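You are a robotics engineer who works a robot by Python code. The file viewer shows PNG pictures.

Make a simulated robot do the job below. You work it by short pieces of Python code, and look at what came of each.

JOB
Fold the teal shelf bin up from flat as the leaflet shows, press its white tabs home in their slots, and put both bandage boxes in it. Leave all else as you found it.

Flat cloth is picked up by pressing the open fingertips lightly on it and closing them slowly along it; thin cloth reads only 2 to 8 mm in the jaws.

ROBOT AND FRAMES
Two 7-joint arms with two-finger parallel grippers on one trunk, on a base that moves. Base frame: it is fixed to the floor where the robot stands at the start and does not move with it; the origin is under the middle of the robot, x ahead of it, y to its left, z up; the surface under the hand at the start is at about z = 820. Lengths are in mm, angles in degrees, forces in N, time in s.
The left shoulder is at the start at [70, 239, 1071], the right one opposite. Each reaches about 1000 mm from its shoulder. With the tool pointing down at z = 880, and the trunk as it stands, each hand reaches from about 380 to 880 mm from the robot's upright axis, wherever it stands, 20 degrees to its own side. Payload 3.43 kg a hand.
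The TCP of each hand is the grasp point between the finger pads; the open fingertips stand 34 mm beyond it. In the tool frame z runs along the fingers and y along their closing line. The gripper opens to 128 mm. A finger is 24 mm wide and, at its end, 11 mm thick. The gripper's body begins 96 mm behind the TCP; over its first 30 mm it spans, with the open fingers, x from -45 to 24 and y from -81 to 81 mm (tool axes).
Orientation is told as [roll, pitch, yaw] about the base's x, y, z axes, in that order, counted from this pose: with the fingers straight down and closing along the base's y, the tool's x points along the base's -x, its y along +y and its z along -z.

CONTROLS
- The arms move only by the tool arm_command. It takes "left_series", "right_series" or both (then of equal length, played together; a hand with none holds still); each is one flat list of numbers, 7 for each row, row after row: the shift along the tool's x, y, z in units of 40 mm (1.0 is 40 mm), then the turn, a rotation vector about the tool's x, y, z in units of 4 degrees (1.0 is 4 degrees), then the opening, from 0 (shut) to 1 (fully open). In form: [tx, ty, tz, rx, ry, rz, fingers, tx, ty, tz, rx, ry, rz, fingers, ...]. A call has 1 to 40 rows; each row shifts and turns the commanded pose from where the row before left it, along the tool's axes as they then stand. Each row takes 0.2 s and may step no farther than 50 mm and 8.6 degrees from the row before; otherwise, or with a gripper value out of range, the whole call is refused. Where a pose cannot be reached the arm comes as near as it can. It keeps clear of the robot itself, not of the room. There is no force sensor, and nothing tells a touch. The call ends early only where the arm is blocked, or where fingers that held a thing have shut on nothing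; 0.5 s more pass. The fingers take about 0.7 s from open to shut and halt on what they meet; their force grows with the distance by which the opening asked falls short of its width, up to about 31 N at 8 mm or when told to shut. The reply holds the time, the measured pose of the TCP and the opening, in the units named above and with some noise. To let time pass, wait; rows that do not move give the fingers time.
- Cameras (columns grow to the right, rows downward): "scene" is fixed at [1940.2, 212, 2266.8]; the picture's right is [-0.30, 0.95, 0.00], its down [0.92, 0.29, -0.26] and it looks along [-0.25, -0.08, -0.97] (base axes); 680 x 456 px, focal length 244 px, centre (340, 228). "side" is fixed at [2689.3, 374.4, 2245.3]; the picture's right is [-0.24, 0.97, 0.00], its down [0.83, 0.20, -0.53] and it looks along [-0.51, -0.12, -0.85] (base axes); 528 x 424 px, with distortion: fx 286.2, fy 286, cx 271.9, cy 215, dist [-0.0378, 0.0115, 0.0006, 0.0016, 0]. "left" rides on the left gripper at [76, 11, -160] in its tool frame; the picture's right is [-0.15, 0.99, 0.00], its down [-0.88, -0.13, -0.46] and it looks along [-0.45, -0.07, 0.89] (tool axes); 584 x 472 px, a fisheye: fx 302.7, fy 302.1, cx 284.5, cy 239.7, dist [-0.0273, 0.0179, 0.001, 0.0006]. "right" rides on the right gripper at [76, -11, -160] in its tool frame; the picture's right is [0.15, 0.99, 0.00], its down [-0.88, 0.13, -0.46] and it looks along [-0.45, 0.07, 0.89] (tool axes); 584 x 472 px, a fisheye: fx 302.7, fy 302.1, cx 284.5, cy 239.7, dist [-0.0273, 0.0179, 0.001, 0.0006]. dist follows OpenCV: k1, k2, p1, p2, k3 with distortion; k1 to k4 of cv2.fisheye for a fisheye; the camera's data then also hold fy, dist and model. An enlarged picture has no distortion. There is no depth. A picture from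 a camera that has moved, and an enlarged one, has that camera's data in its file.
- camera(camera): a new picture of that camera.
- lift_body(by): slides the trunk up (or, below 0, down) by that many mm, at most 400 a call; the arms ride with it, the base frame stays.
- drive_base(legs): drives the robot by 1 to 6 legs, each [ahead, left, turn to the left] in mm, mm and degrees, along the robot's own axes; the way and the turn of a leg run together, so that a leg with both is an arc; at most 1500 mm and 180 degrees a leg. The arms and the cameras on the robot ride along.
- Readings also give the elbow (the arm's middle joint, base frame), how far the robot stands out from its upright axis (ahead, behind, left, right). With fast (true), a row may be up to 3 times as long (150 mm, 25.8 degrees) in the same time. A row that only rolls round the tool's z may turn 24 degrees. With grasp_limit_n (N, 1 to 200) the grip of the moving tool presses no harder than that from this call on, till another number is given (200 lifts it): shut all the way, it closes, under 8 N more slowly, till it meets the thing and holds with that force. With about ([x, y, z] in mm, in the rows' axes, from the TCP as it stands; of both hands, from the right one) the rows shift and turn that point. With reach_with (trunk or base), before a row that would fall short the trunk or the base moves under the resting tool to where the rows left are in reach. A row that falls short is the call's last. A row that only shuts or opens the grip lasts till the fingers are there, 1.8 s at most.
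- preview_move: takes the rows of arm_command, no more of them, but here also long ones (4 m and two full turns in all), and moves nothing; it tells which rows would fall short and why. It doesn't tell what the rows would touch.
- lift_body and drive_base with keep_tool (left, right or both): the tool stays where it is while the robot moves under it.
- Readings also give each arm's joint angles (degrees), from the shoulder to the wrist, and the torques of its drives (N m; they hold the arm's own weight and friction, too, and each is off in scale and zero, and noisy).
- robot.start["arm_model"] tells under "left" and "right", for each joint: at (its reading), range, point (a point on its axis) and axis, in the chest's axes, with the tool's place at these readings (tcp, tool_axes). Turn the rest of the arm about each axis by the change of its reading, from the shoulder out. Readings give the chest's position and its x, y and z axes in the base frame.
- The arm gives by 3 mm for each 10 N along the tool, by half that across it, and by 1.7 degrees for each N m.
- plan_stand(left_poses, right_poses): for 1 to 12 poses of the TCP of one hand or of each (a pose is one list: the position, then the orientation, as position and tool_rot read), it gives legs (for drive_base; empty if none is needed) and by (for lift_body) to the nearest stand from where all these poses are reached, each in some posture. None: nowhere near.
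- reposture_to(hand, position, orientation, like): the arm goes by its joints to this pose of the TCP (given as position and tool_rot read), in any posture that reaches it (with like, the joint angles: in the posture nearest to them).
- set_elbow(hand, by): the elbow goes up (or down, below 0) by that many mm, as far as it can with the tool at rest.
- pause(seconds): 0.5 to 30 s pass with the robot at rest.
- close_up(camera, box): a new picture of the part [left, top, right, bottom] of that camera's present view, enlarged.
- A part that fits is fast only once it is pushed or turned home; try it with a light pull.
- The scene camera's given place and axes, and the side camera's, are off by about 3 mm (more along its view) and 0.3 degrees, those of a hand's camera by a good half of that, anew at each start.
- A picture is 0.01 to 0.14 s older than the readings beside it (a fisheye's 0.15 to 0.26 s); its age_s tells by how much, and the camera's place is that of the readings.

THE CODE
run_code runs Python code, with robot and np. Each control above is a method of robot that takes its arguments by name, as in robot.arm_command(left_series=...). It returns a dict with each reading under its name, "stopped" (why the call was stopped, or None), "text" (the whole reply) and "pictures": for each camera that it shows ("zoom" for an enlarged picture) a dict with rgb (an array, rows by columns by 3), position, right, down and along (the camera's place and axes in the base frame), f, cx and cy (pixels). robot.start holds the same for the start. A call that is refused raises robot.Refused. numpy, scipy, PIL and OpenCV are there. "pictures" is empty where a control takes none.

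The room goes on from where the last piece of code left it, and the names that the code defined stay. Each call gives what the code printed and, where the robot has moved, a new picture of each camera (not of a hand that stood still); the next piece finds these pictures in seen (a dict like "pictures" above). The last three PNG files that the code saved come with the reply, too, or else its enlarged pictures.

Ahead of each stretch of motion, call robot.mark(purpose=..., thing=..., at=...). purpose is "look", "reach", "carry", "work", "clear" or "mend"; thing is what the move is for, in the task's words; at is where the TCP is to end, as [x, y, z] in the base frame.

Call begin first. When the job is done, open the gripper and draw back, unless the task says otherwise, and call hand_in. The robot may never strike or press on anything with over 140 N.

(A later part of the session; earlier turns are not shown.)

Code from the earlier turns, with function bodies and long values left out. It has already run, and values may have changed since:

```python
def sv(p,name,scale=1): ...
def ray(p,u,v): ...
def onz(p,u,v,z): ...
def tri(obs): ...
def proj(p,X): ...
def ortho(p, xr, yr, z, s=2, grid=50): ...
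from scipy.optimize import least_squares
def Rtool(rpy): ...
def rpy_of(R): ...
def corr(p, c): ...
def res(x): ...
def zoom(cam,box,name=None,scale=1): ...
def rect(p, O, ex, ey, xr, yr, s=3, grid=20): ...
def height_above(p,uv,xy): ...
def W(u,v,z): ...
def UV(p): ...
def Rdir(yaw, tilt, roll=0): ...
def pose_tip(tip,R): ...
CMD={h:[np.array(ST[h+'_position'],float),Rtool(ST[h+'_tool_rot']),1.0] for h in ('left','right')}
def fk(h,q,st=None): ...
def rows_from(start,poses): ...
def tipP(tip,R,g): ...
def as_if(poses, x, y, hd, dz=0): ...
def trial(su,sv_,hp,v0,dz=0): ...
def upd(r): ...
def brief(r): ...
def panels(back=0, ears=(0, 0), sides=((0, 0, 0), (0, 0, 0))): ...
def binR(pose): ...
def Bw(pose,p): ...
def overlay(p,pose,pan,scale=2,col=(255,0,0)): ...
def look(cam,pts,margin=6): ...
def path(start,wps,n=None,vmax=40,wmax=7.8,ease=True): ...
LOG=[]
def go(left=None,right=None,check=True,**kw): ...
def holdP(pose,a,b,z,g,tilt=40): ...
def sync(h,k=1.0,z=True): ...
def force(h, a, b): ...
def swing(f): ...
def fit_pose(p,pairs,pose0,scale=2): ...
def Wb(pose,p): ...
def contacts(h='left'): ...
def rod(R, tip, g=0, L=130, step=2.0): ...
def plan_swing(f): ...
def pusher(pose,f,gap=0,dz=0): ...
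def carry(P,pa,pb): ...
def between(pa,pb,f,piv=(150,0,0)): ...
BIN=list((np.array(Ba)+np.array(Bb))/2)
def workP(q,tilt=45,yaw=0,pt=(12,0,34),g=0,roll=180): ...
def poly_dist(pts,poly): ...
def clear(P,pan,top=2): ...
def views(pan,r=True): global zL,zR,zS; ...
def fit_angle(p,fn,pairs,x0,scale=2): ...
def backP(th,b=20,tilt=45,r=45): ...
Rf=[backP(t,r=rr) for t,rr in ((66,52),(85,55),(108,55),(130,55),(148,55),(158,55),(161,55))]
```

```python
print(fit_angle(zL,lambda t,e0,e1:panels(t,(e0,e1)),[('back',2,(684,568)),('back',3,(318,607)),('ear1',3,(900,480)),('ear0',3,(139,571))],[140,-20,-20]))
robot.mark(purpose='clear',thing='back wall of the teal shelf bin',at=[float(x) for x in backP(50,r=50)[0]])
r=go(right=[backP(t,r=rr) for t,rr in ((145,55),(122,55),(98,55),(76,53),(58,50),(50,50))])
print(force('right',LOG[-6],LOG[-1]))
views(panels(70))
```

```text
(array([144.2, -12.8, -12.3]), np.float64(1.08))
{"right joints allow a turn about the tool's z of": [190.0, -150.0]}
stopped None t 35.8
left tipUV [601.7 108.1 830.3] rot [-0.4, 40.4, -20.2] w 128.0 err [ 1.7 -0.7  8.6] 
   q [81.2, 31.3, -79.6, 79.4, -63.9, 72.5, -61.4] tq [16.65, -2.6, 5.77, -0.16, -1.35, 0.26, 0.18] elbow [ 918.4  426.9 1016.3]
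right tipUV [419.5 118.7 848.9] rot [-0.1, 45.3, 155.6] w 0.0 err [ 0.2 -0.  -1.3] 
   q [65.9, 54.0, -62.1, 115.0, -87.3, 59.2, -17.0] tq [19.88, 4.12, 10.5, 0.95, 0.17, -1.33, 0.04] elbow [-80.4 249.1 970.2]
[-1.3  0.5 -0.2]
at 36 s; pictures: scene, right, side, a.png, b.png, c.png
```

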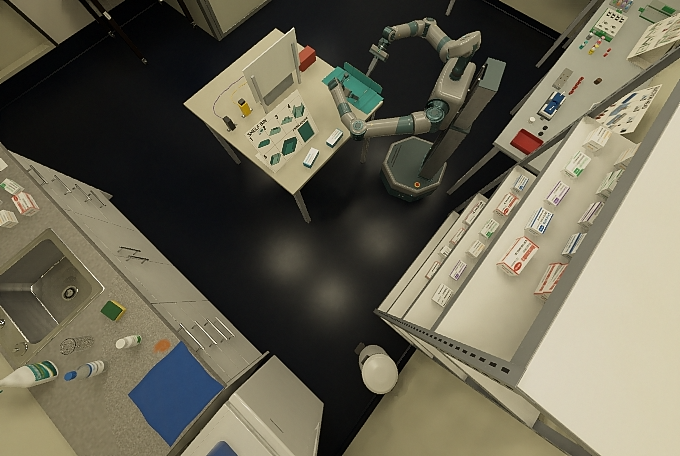

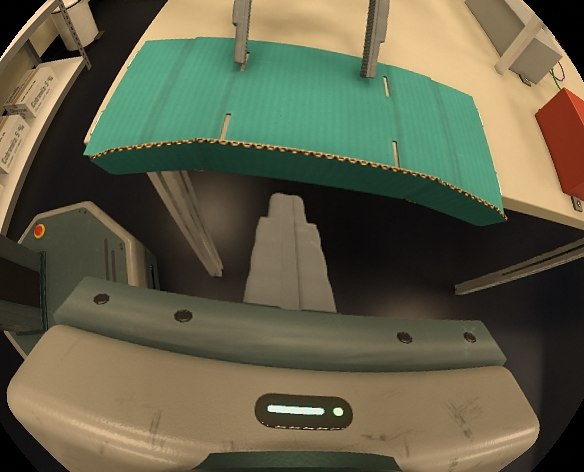

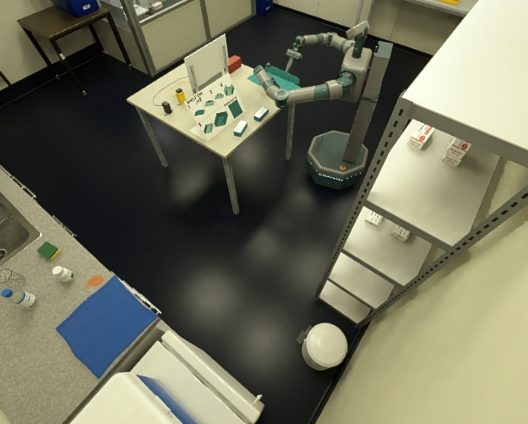

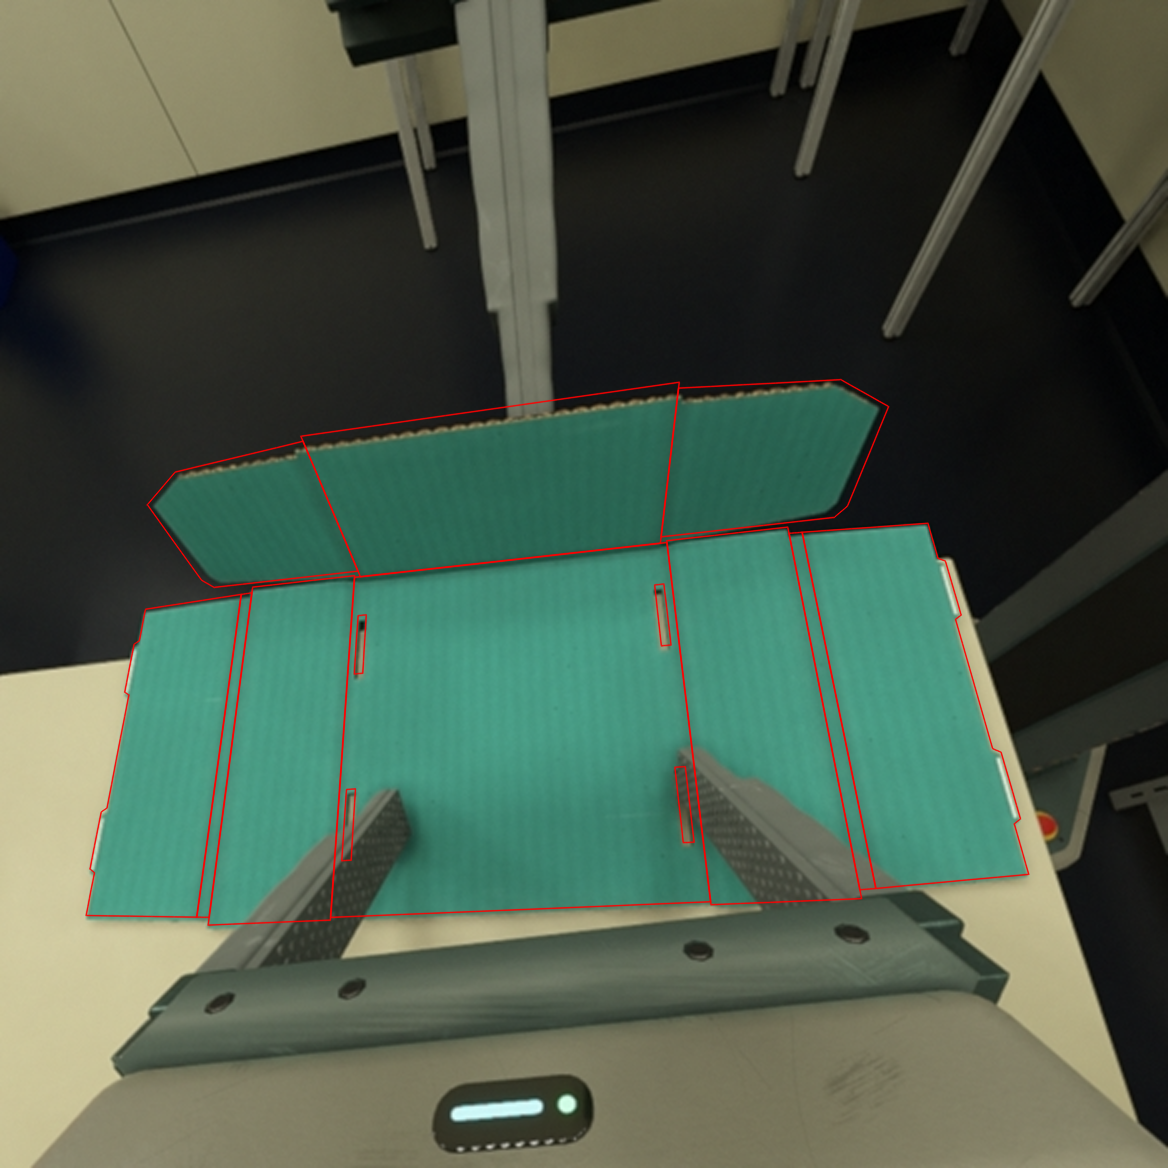

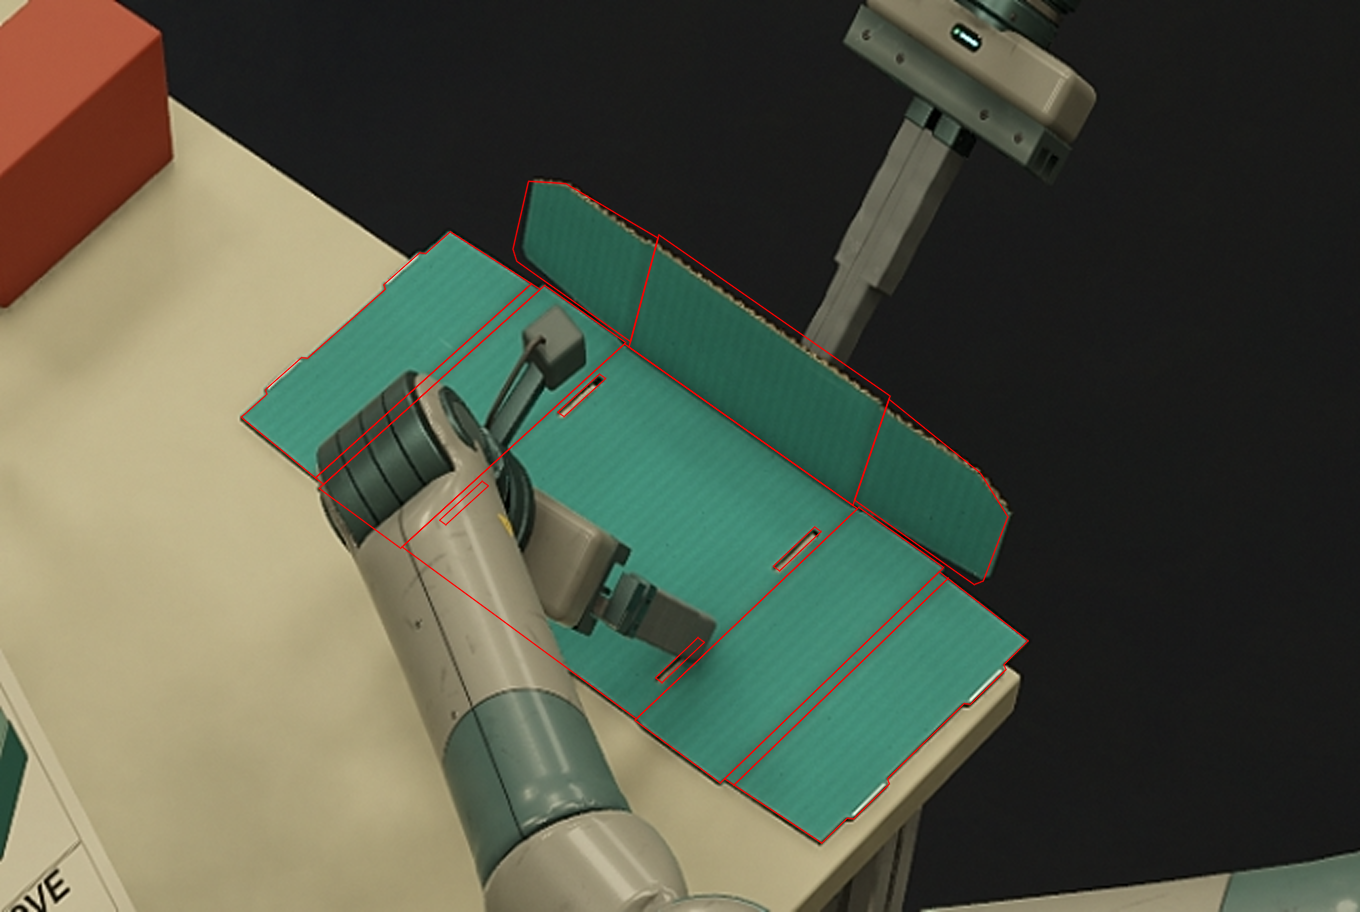

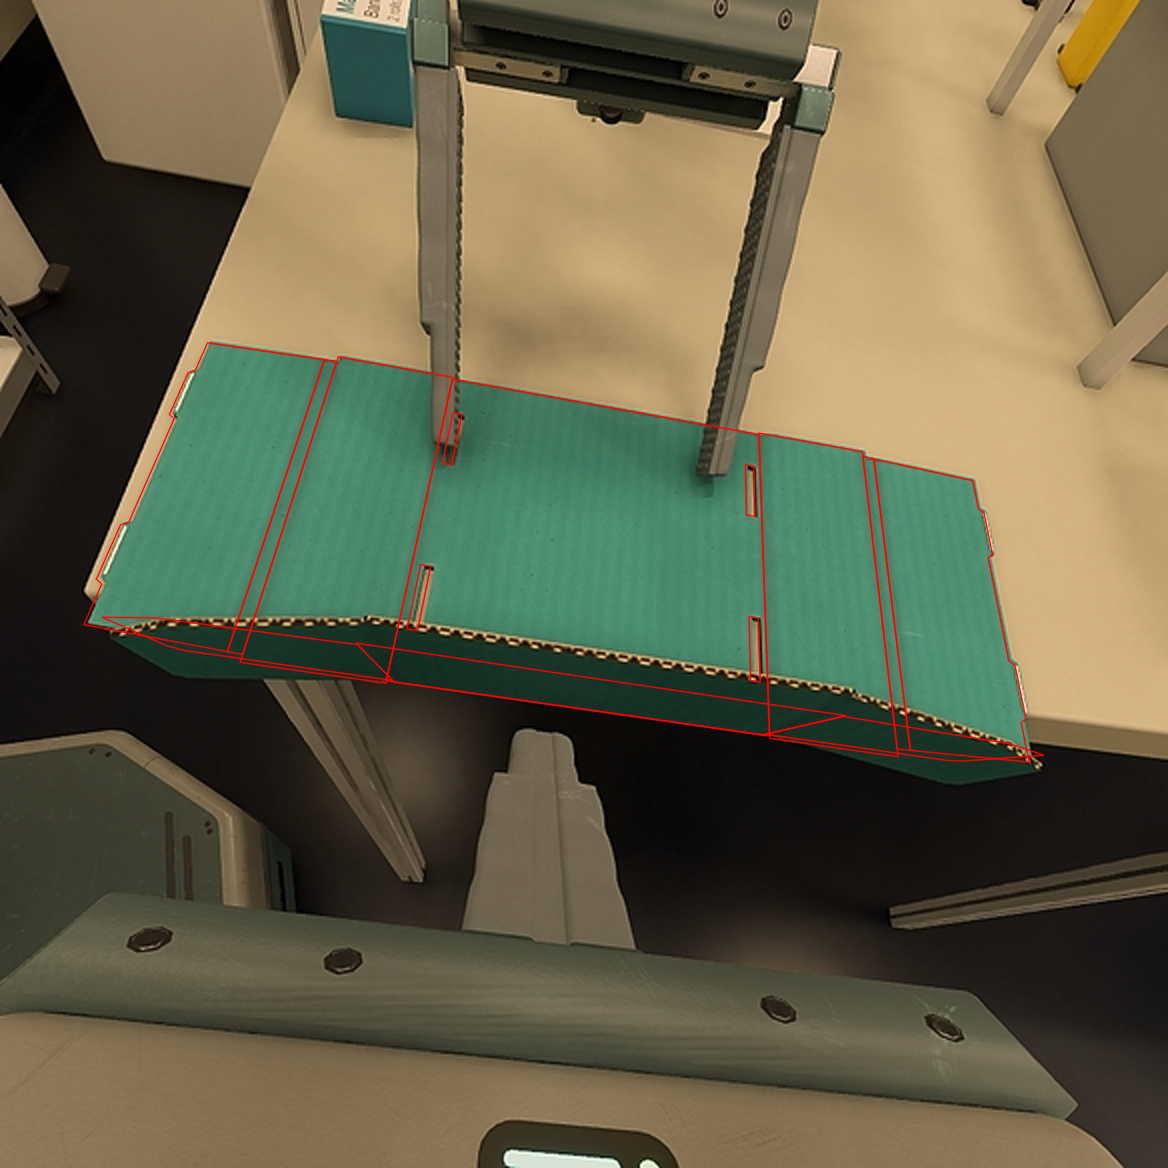

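```python
print(fit_angle(zR,lambda t,e0,e1:panels(t,(e0,e1)),[('back',2,(371,620)),('back',3,(853,692)),('ear1',3,(111,634)),('ear0',3,(1041,766))],[80,-5,-5]))
print(fit_angle(zL,lambda t,e0,e1:panels(t,(e0,e1)),[('back',2,(682,397)),('back',3,(299,451)),('ear1',3,(880,408)),('ear0',3,(153,505))],[80,-5,-5]))
zoom('right',[175,125,245,195],'a.png',1.5)
zoom('left',[330,45,390,105],'b.png',1.5)
```

```text
(array([77.7, -6.6, -7.4]), np.float64(2.9))
(array([80.8, -6. , -6.3]), np.float64(2.27))
at 36 s; pictures: a.png, b.png
```

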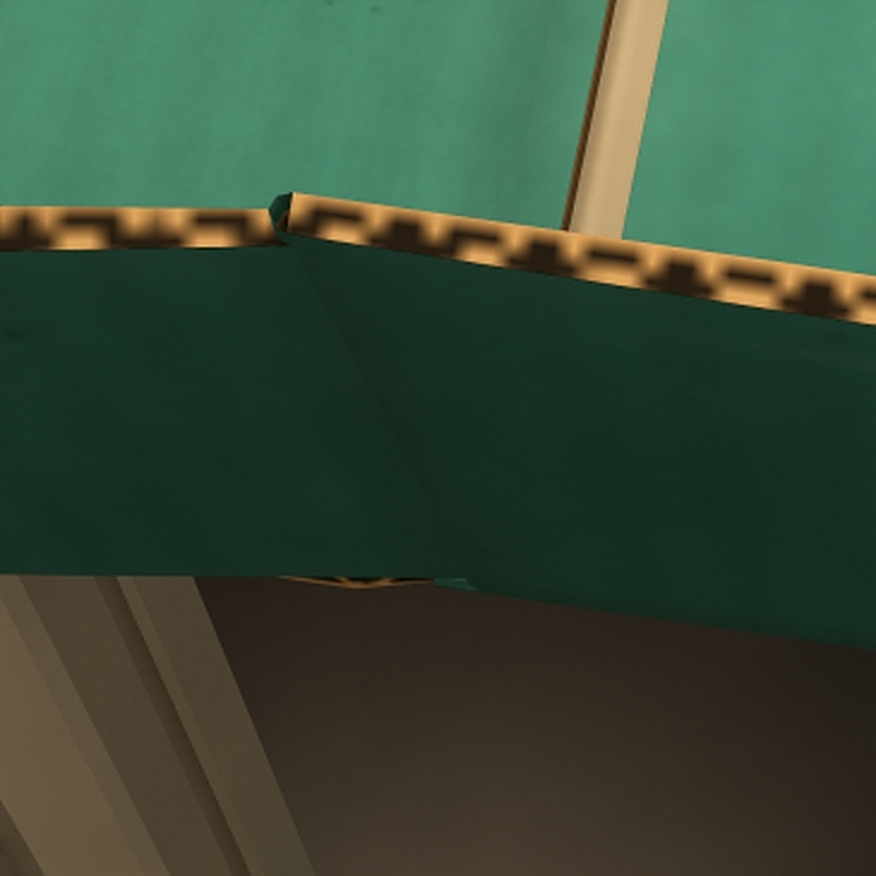

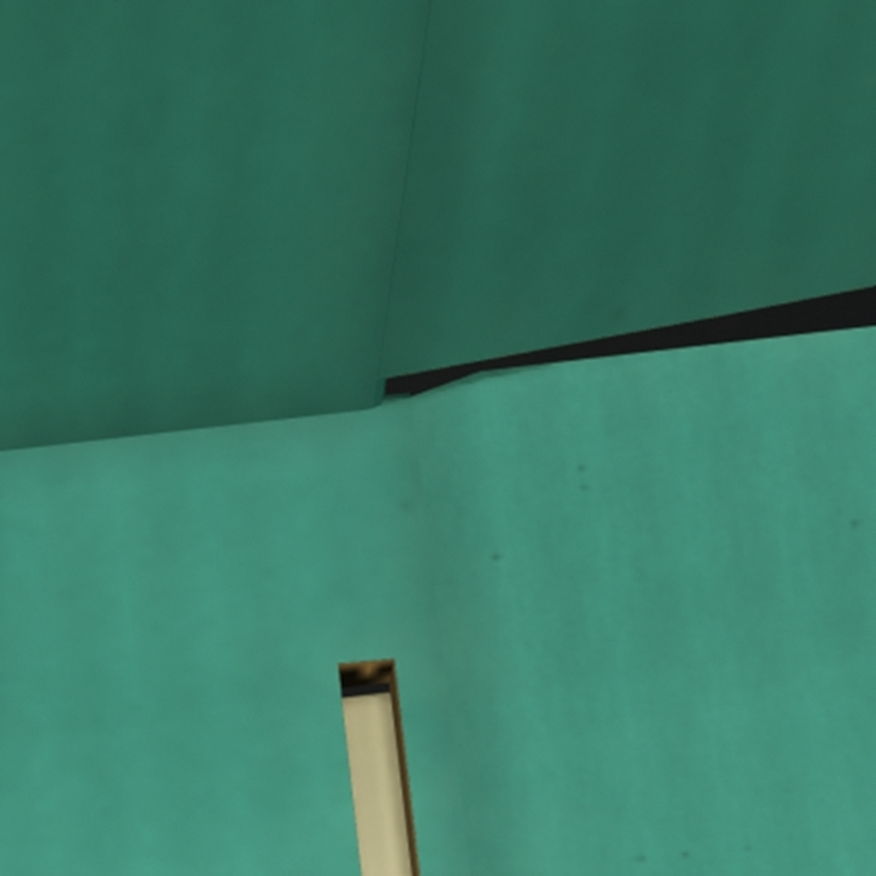

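```python
sync('right',0.6)
def earP(i,e,tb=80,l=72,h=16,tilt=20,gap=0):
    s=(-1,1)[i];t=np.radians(tb);up=np.array([-np.cos(t),0,np.sin(t)]);nin=np.array([np.sin(t),0,np.cos(t)]);B=np.array([0,1.,0]);er=np.radians(e)
    d=s*B*np.cos(er)+nin*np.sin(er);n=s*B*np.sin(er)-nin*np.cos(er)
    c=np.array([1.2,85*s,0])+l*d+h*up;poly=panels(tb,(e,e))['ear%d'%i]
    k=70.
    for _ in range(25):
        P=workP(c+k*n,tilt,pt=(0,0,34));dd=poly_dist(Wb(BIN,rod(P[1],P[0]+34*P[1][:,2])),poly)-gap
        k-=dd
        if abs(dd)<0.05:break
    return P
def tipB(P): return Wb(BIN,P[0]+34*P[1][:,2])
E1=[(-7,79,35,4),(8,82,32,0),(28,83,27,0),(48,83,22,0),(68,82,17,0),(88,80,12,0),(106,79,7,0),(122,78,3,0),(135,77,0,0),(143,77,0,0)]
Re=[earP(1,e,tb,tilt=tl,gap=g) for e,tb,tl,g in E1]
Ra=path(CMD['right'],[workP([-36,95,24],40,pt=(0,0,34)),Re[0]])
for P in Ra: print(tipB(P),clear(P,panels(79,(-6.5,-6.5))))
for P,(e,tb,tl,g) in zip(Re,E1): print(e,tipB(P),clear(P,panels(tb,(-6,e))))
print(robot.preview_move(right_series=rows_from(CMD['right'],Ra+Re[1:]))['text'])
```

```text
[-39.8  42.9  27.3] [(23.5, 'back'), (38.4, 'ear1')]
[-36.7  88.1  24.5] [(18.9, 'ear1'), (20.6, 'back')]
[-31.3 132.5  17. ] [(9.7, 'ear1'), (31.1, 'outer1')]
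[-27.6 154.3  10.7] [(4.7, 'ear1'), (23.6, 'outer1')]
-7 [-27.6 154.3  10.7] [(4.0, 'ear1'), (23.6, 'outer1')]
8 [ -4.6 158.2  15.3] [(-0.0, 'ear1'), (14.2, 'outer1')]
28 [ 18.3 156.3  18.2] [(0.0, 'ear1'), (11.4, 'inner1')]
48 [ 40.8 146.1  21. ] [(0.0, 'ear1'), (15.1, 'inner1')]
68 [ 59.1 126.8  24.3] [(-0.0, 'ear1'), (19.4, 'outer1')]
88 [ 68.8 100.3  28.2] [(0.0, 'ear1'), (24.3, 'base')]
106 [70.2 79.8 29.7] [(0.0, 'ear1'), (26.9, 'base')]
122 [66.4 61.3 30.2] [(-0.0, 'ear1'), (28.2, 'base')]
135 [59.2 46.4 29.8] [(-0.0, 'ear1'), (28.4, 'base')]
143 [53.3 37.9 28.5] [(0.0, 'ear1'), (27.1, 'base')]
every row is in reach
at 36 s; pictures: scene, side
```

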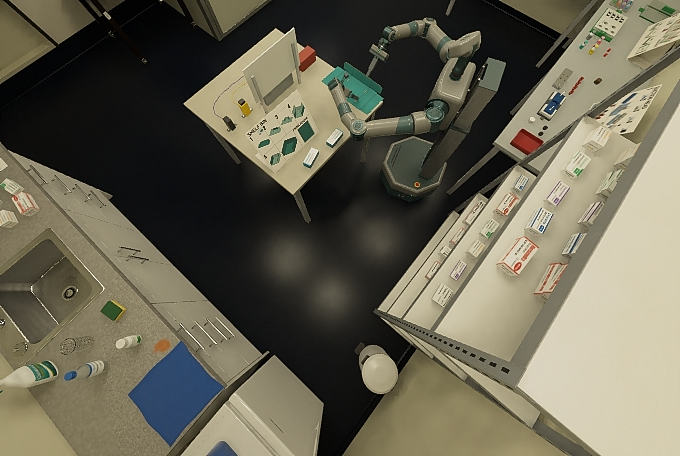

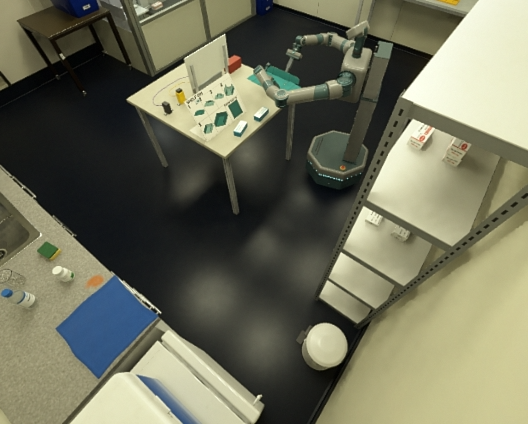

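```python
E1=[(-7,79,35,4),(8,82,32,0),(28,84,27,0),(48,85,22,0),(68,85,17,0),(88,85,12,0),(106,84,7,0),(122,83,3,0),(135,82,0,0),(143,81,0,0)]
Re=[earP(1,e,tb,tilt=tl,gap=g) for e,tb,tl,g in E1]
robot.mark(purpose='work',thing='near ear of the back wall (fold it in)',at=[float(x) for x in Re[-1][0]])
r=go(right=Ra+Re[1:])
views(panels(79,(-6,141)))
```

```text
{"right joints allow a turn about the tool's z of": [170.0, -170.0]}
stopped None t 39.6
left tipUV [601.7 108.1 830.4] rot [-0.5, 40.6, -20.2] w 128.0 err [ 1.8 -0.7  8.7] 
   q [81.2, 31.3, -79.6, 79.5, -63.9, 72.4, -61.3] tq [17.07, -1.07, 4.9, -1.32, -1.59, 0.58, 0.27] elbow [ 915.7  426.7 1017.2]
right tipUV [513.2 133.5 846.2] rot [-0.1, 0.1, 155.8] w 0.0 err [-2.4 -0.8  0.1] 
   q [88.1, 18.7, -79.8, 92.9, -91.4, 99.6, 2.3] tq [26.46, 0.37, 10.33, 0.15, -0.01, -0.01, 0.12] elbow [ 180.4  163.6 1059.9]
at 40 s; pictures: scene, right, side, a.png, b.png, c.png
```

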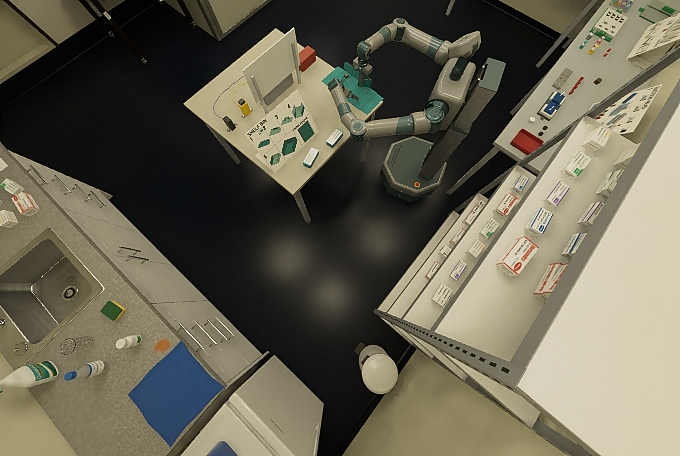

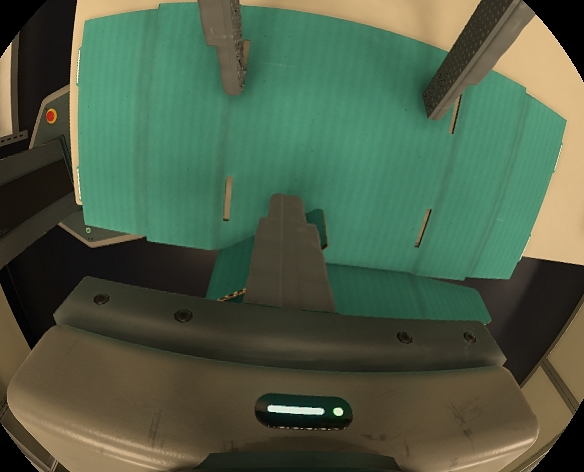

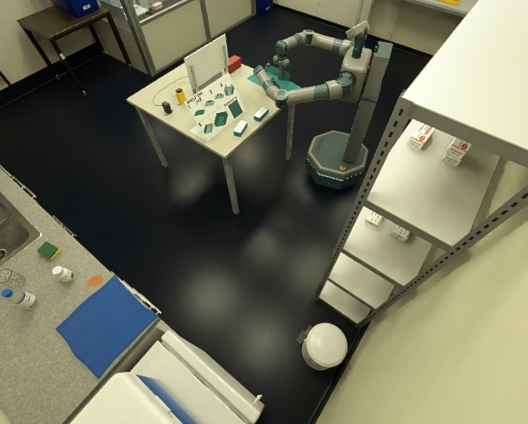

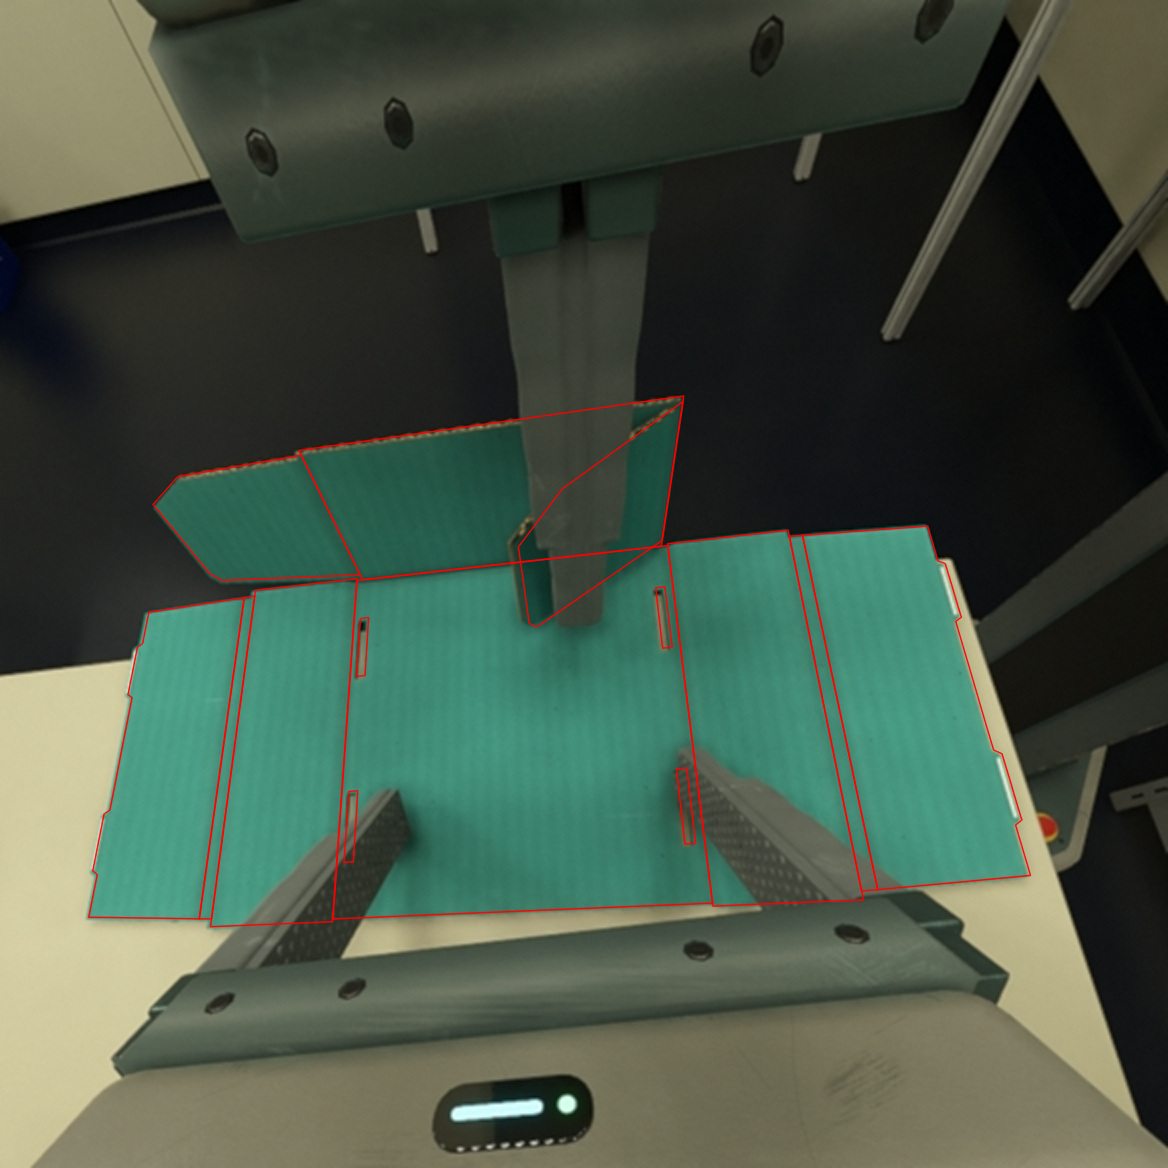

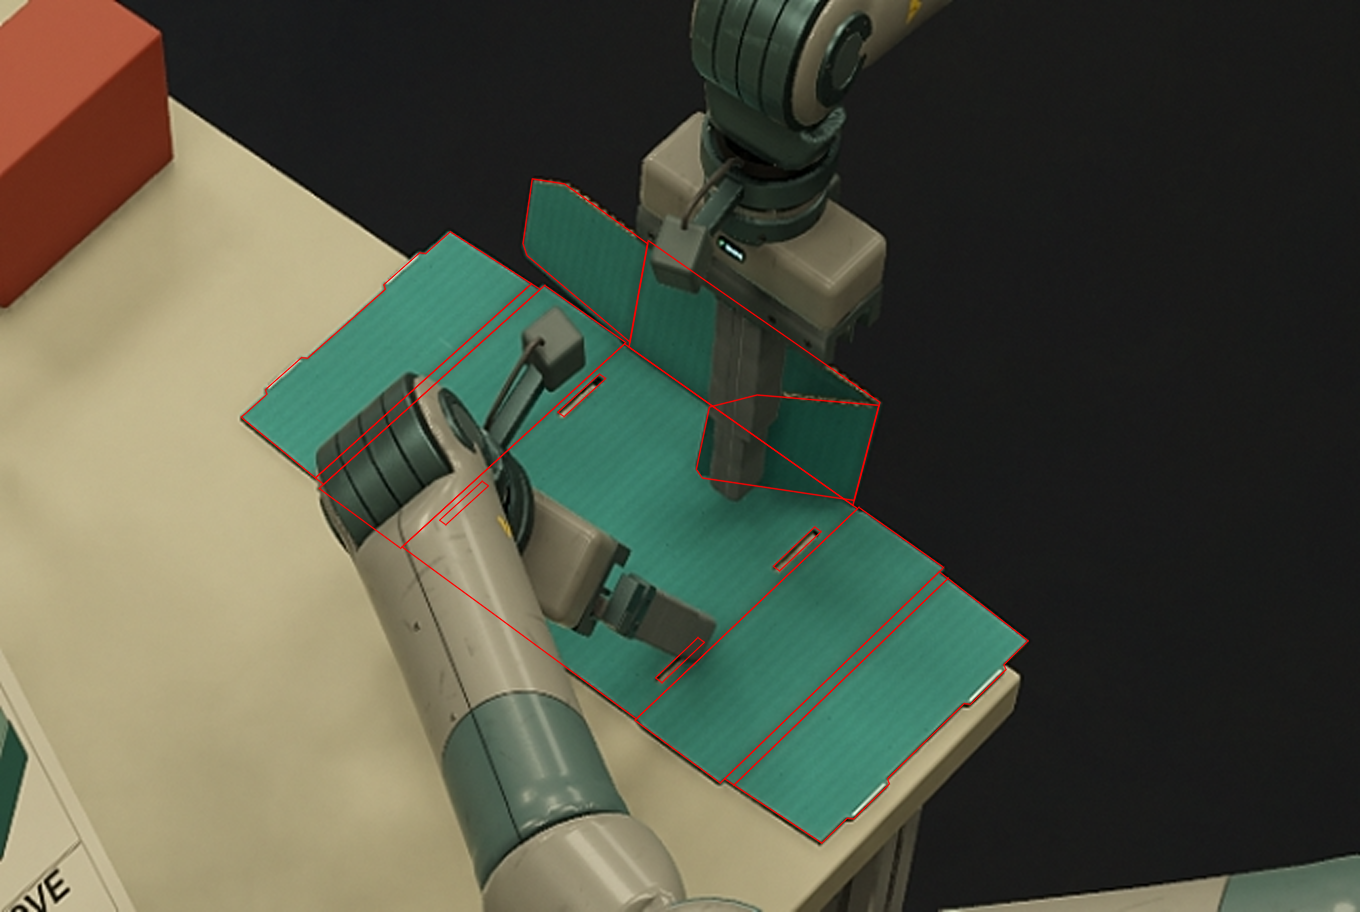

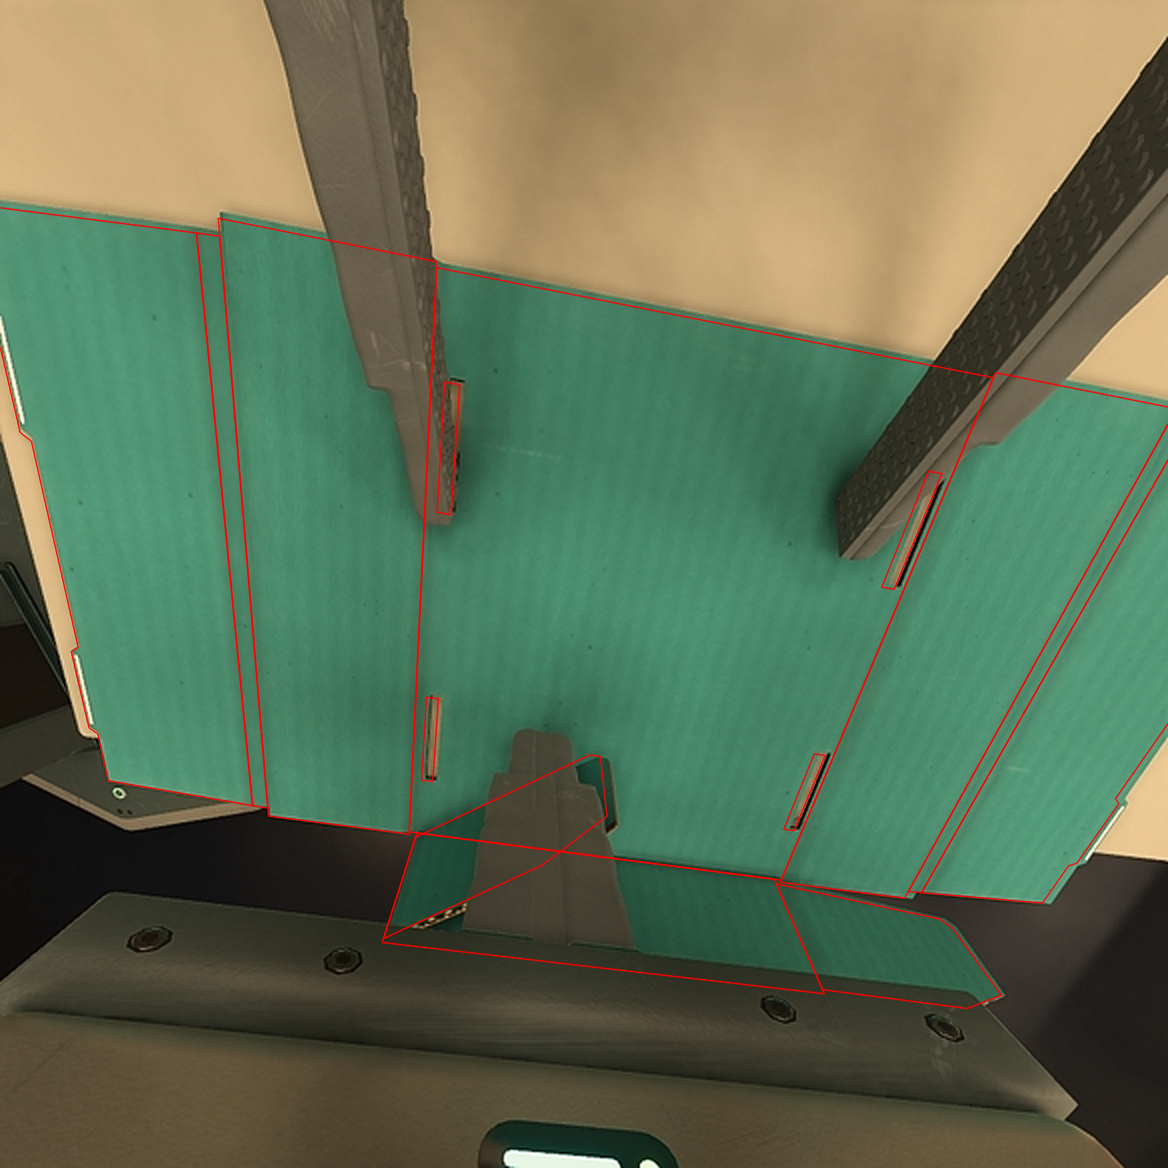

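```python
sync('right',0.5)
Rb=[earP(1,e,tb,tilt=tl) for e,tb,tl in[(150,80,0),(150,80,0),(138,81,0),(116,82,3),(92,83,7)]]
E0=[(-7,79,33,4),(8,81,30,0),(28,82,26,0),(48,83,22,0),(68,84,17,0),(88,84,12,0),(106,84,7,0),(123,83,3,0),(138,82,0,0),(148,80,0,0),(151,80,0,0)]
Re0=[earP(0,e,tb,tilt=tl,gap=g) for e,tb,tl,g in E0]
Ra=path(Rb[-1],[workP([45,122,23],13,pt=(0,0,34)),workP([-12,118,22],20,pt=(0,0,34)),workP([-36,70,20],26,pt=(0,0,34)),workP([-37,-90,16],32,pt=(0,0,34)),Re0[0]])
for P in Ra: print(tipB(P),clear(P,panels(79,(-6.5,80))))
robot.mark(purpose='work',thing='near ear of the back wall (set its crease and ease off)',at=[float(x) for x in Rb[-1][0]])
r=go(right=Rb)
robot.mark(purpose='reach',thing='far ear of the back wall',at=[float(x) for x in Ra[-1][0]])
r=go(right=Ra)
views(panels(79,(-6,82)))
```

```text
[ 57.6 113.   23.7] [(-1.1, 'ear1'), (20.1, 'outer1')]
[ 24.4 124.9  22.6] [(16.6, 'ear1'), (17.9, 'outer1')]
[-15.4 115.8  21.9] [(16.9, 'back'), (17.7, 'ear1')]
[-34.1  77.4  20.2] [(17.8, 'back'), (17.9, 'ear1')]
[-41.   38.2  19.3] [(24.9, 'back'), (39.0, 'base')]
[-42.5  -4.4  18.6] [(26.6, 'back'), (40.1, 'base')]
[-40.4 -48.5  17.6] [(24.8, 'back'), (35.2, 'ear0')]
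[-36.9 -91.5  15.9] [(19.6, 'ear0'), (21.7, 'back')]
[ -31.5 -133.4   12.7] [(10.3, 'ear0'), (27.3, 'outer0')]
[ -27.8 -154.3   10.7] [(4.7, 'ear0'), (23.3, 'outer0')]
{"right joints allow a turn about the tool's z of": [160.0, -180.0]}
stopped None t 41.2
left tipUV [601.7 108.1 830.3] rot [-0.4, 40.6, -20.2] w 128.0 err [ 1.8 -0.6  8.6] 
   q [81.2, 31.3, -79.6, 79.4, -63.8, 72.4, -61.4] tq [16.98, -0.79, 4.92, -1.07, -1.65, 0.72, 0.23] elbow [ 915.7  426.7 1017.2]
right tipUV [535.9 191.4 848.7] rot [0.3, 6.5, 155.9] w 0.0 err [3.1 0.3 2.7] 
   q [86.3, 19.5, -77.6, 104.2, -92.6, 95.3, 12.2] tq [22.07, 1.56, 7.92, 0.64, 0.3, 0.83, 0.17] elbow [ 175.4  165.  1049.3]
{"right joints allow a turn about the tool's z of": [210.0, -130.0]}
stopped None t 44.4
left tipUV [601.6 108.1 830.4] rot [-0.4, 40.6, -20.1] w 128.0 err [ 1.7 -0.7  8.7] 
   q [81.2, 31.4, -79.6, 79.5, -63.9, 72.4, -61.4] tq [16.73, -2.12, 5.34, -0.15, -1.45, 0.29, 0.26] elbow [ 917.8  427.6 1018.6]
right tipUV [426.9 -56.2 832.8] rot [-0.1, 32.7, 155.7] w 0.0 err [-0.7 -0.3  0.8] 
   q [76.2, 36.1, -65.1, 73.6, -85.7, 76.4, -38.4] tq [28.16, 1.17, 10.06, 1.39, 0.25, -0.65, 0.07] elbow [ 46.6 184.5 997.6]
at 44 s; pictures: scene, right, side, a.png, b.png, c.png
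```

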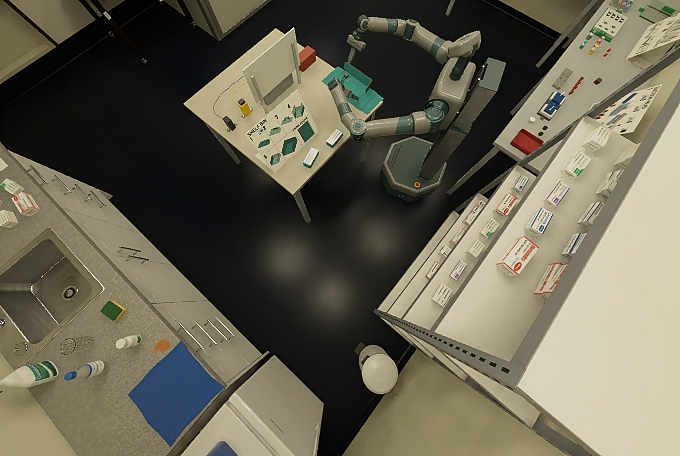

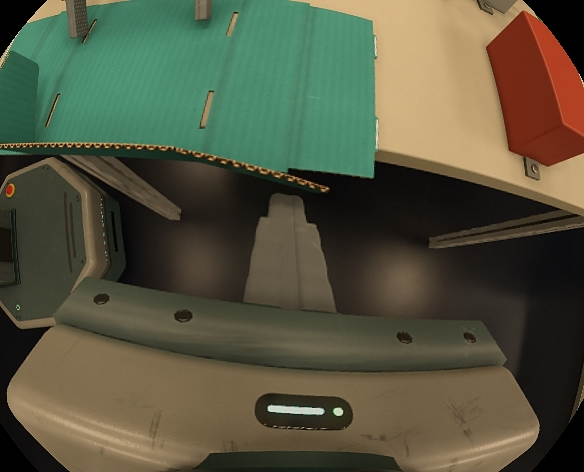

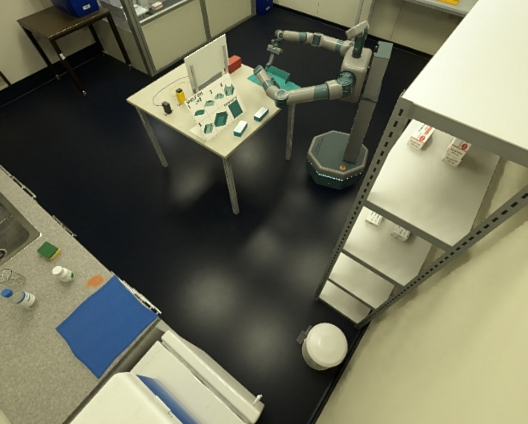

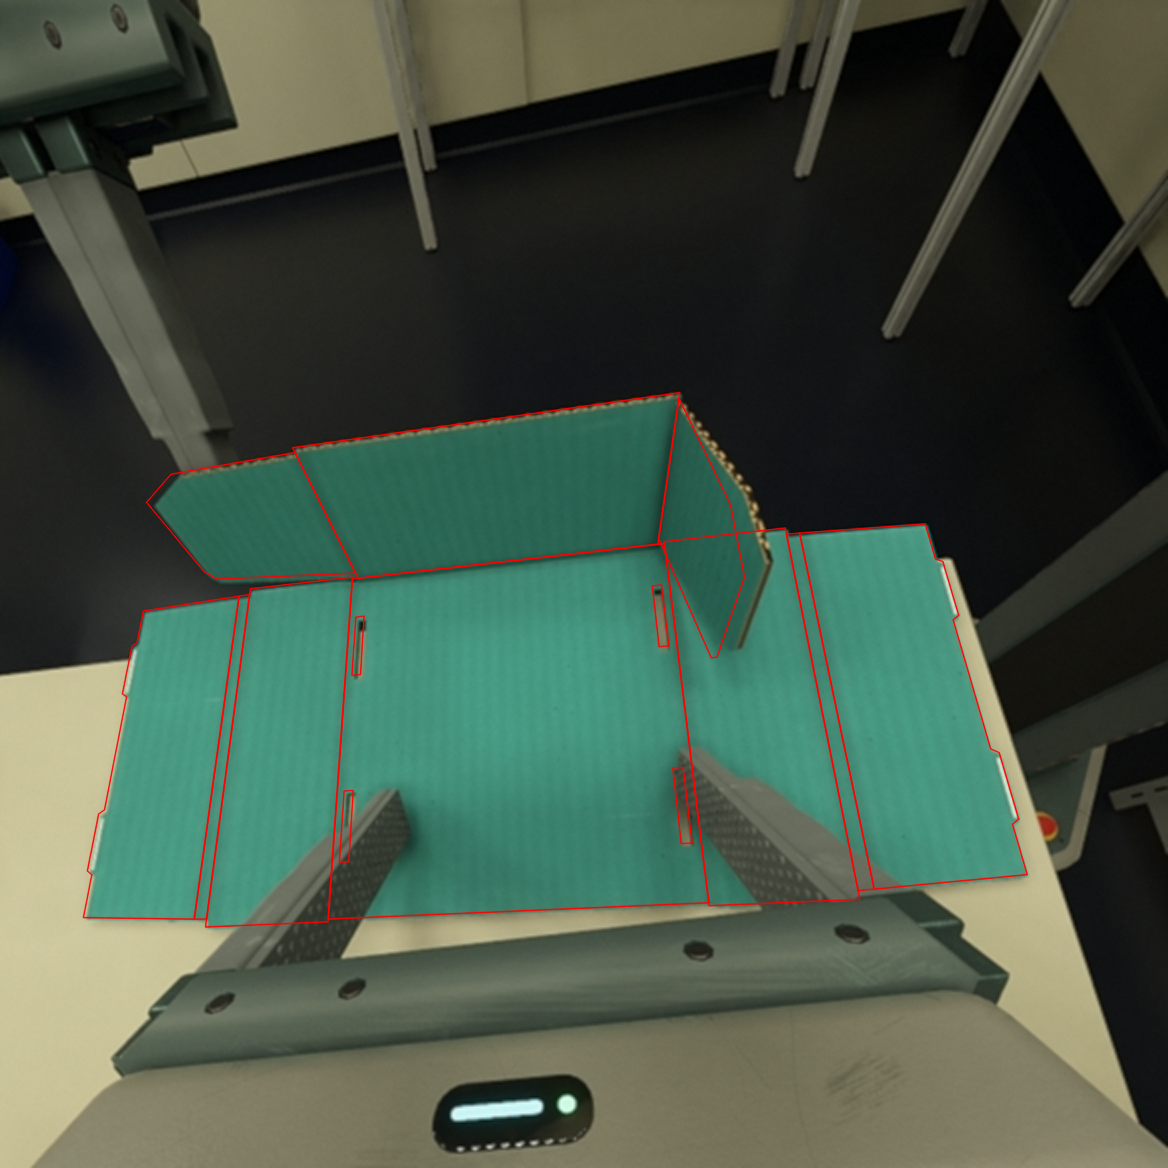

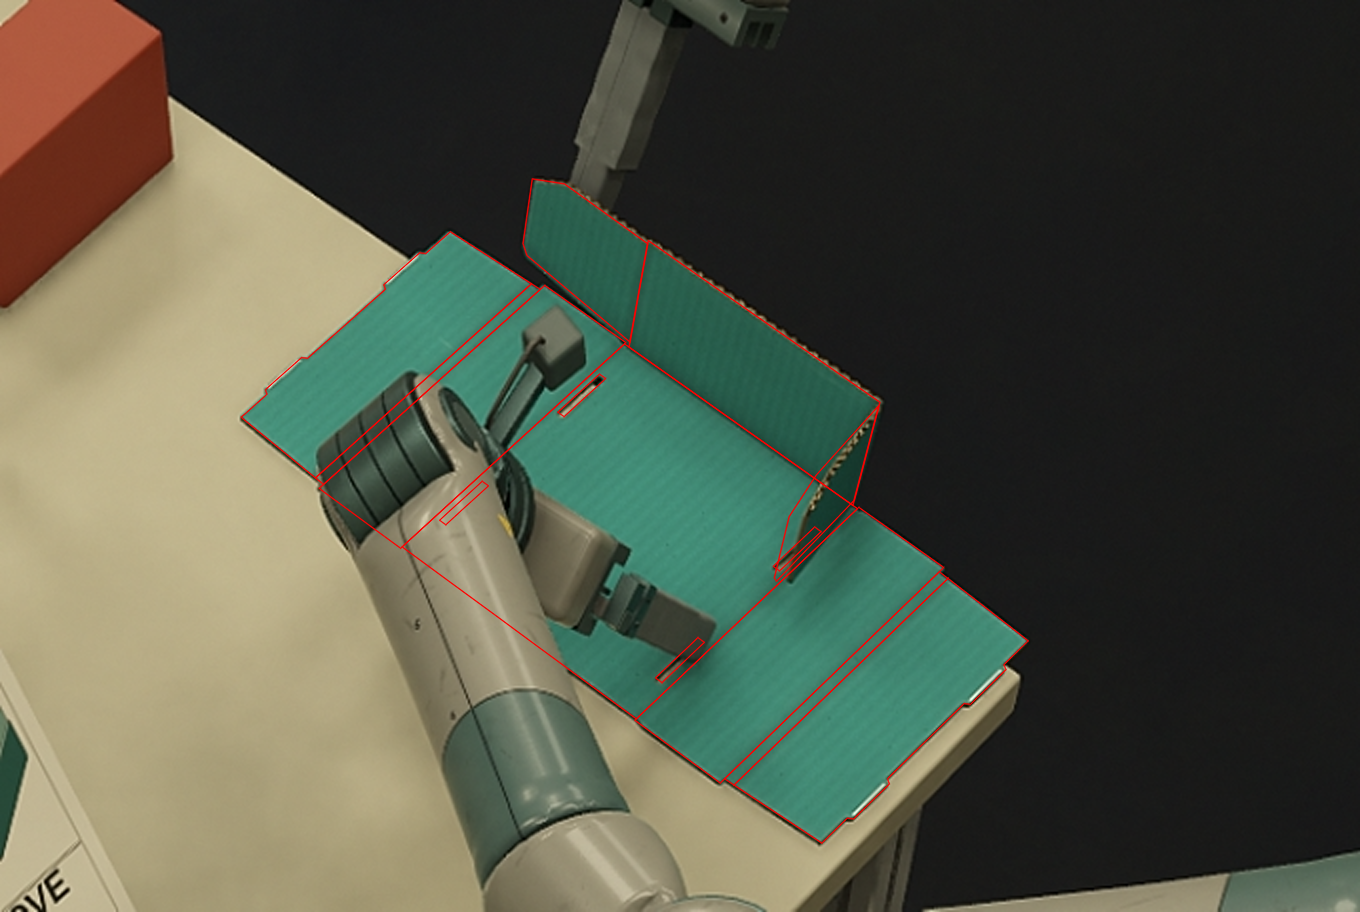

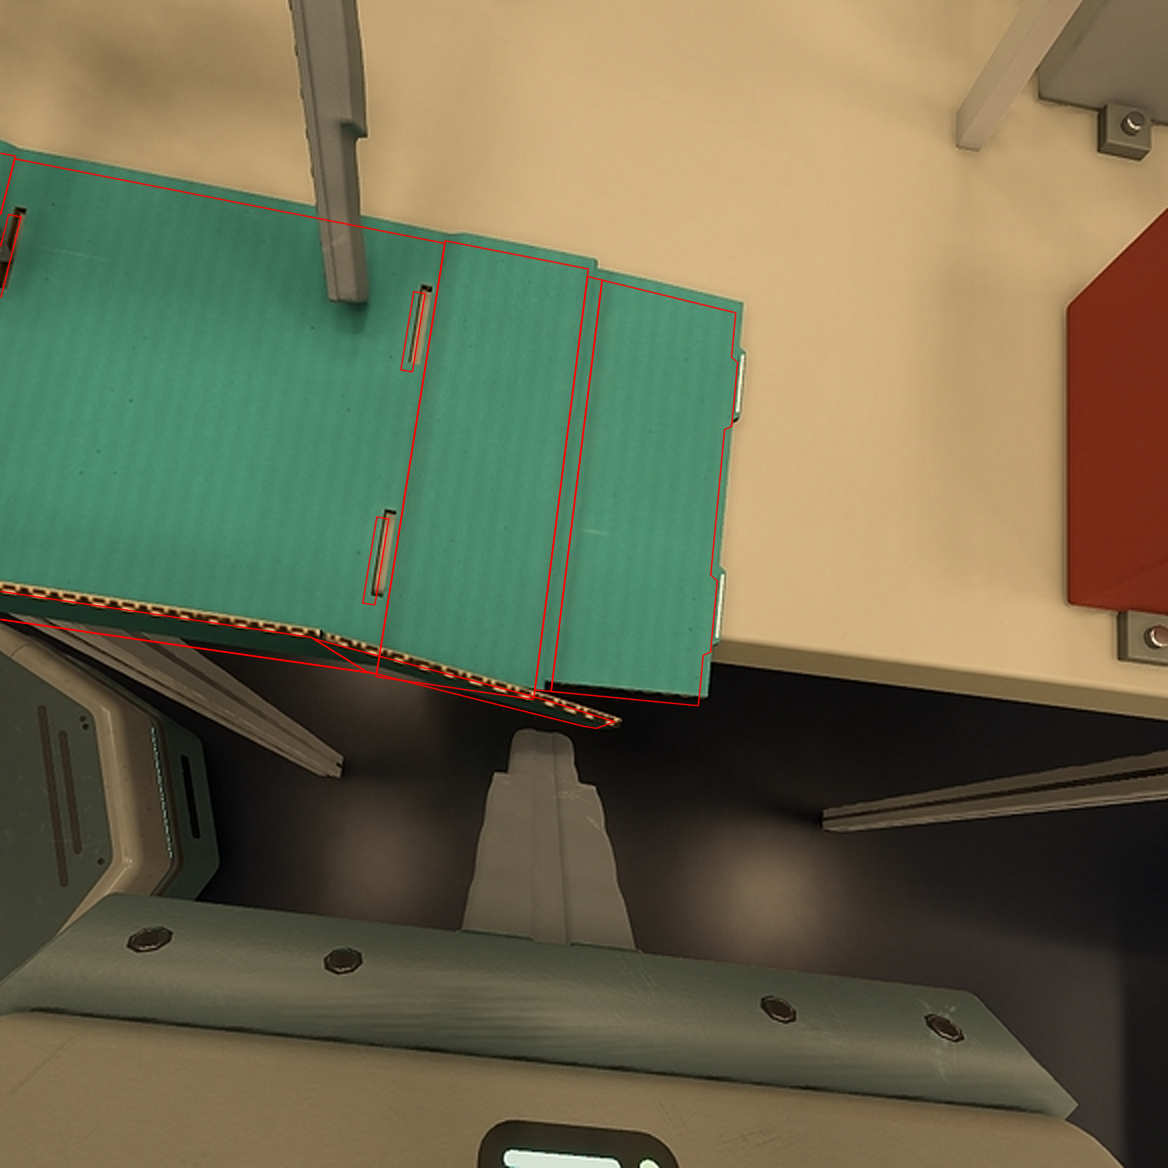

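```python
print(fit_angle(zS,lambda t,e1:panels(t,(-6,e1)),[('back',2,(879,402)),('back',3,(647,240)),('ear1',3,(806,523)),('ear1',1,(792,582))],[80,75]))
E0=[(8,81,30,0),(28,82,26,0),(48,83,22,0),(68,84,17,0),(88,84,12,0),(107,84,7,0),(125,83,3,0),(141,82,0,0),(153,80,0,0),(158,80,0,0)]
Re0=[earP(0,e,tb,tilt=tl,gap=g) for e,tb,tl,g in E0]
robot.mark(purpose='work',thing='far ear of the back wall (fold it in)',at=[float(x) for x in Re0[-1][0]])
r=go(right=Re0)
views(panels(80,(158,75)))
```

```text
(array([78. , 76.1]), np.float64(0.96))
{"right joints allow a turn about the tool's z of": [180.0, -160.0]}
stopped None t 47.3
left tipUV [601.5 108.1 830.4] rot [-0.4, 40.7, -20.2] w 128.0 err [ 1.6 -0.7  8.7] 
   q [81.1, 31.3, -79.6, 79.5, -63.9, 72.4, -61.4] tq [16.28, -1.95, 4.73, -1.07, -1.55, 0.61, 0.18] elbow [ 917.8  427.6 1018.6]
right tipUV [500.5  72.1 844.2] rot [0.1, -0.2, 155.8] w 0.0 err [ 1.8 -0.2 -0.2] 
   q [88.4, 19.1, -80.1, 82.7, -92.9, 99.2, -8.4] tq [27.67, 0.7, 10.07, 0.41, -0.03, -0.03, 0.04] elbow [ 176.5  163.2 1064.7]
at 47 s; pictures: scene, right, side, a.png, b.png, c.png
```

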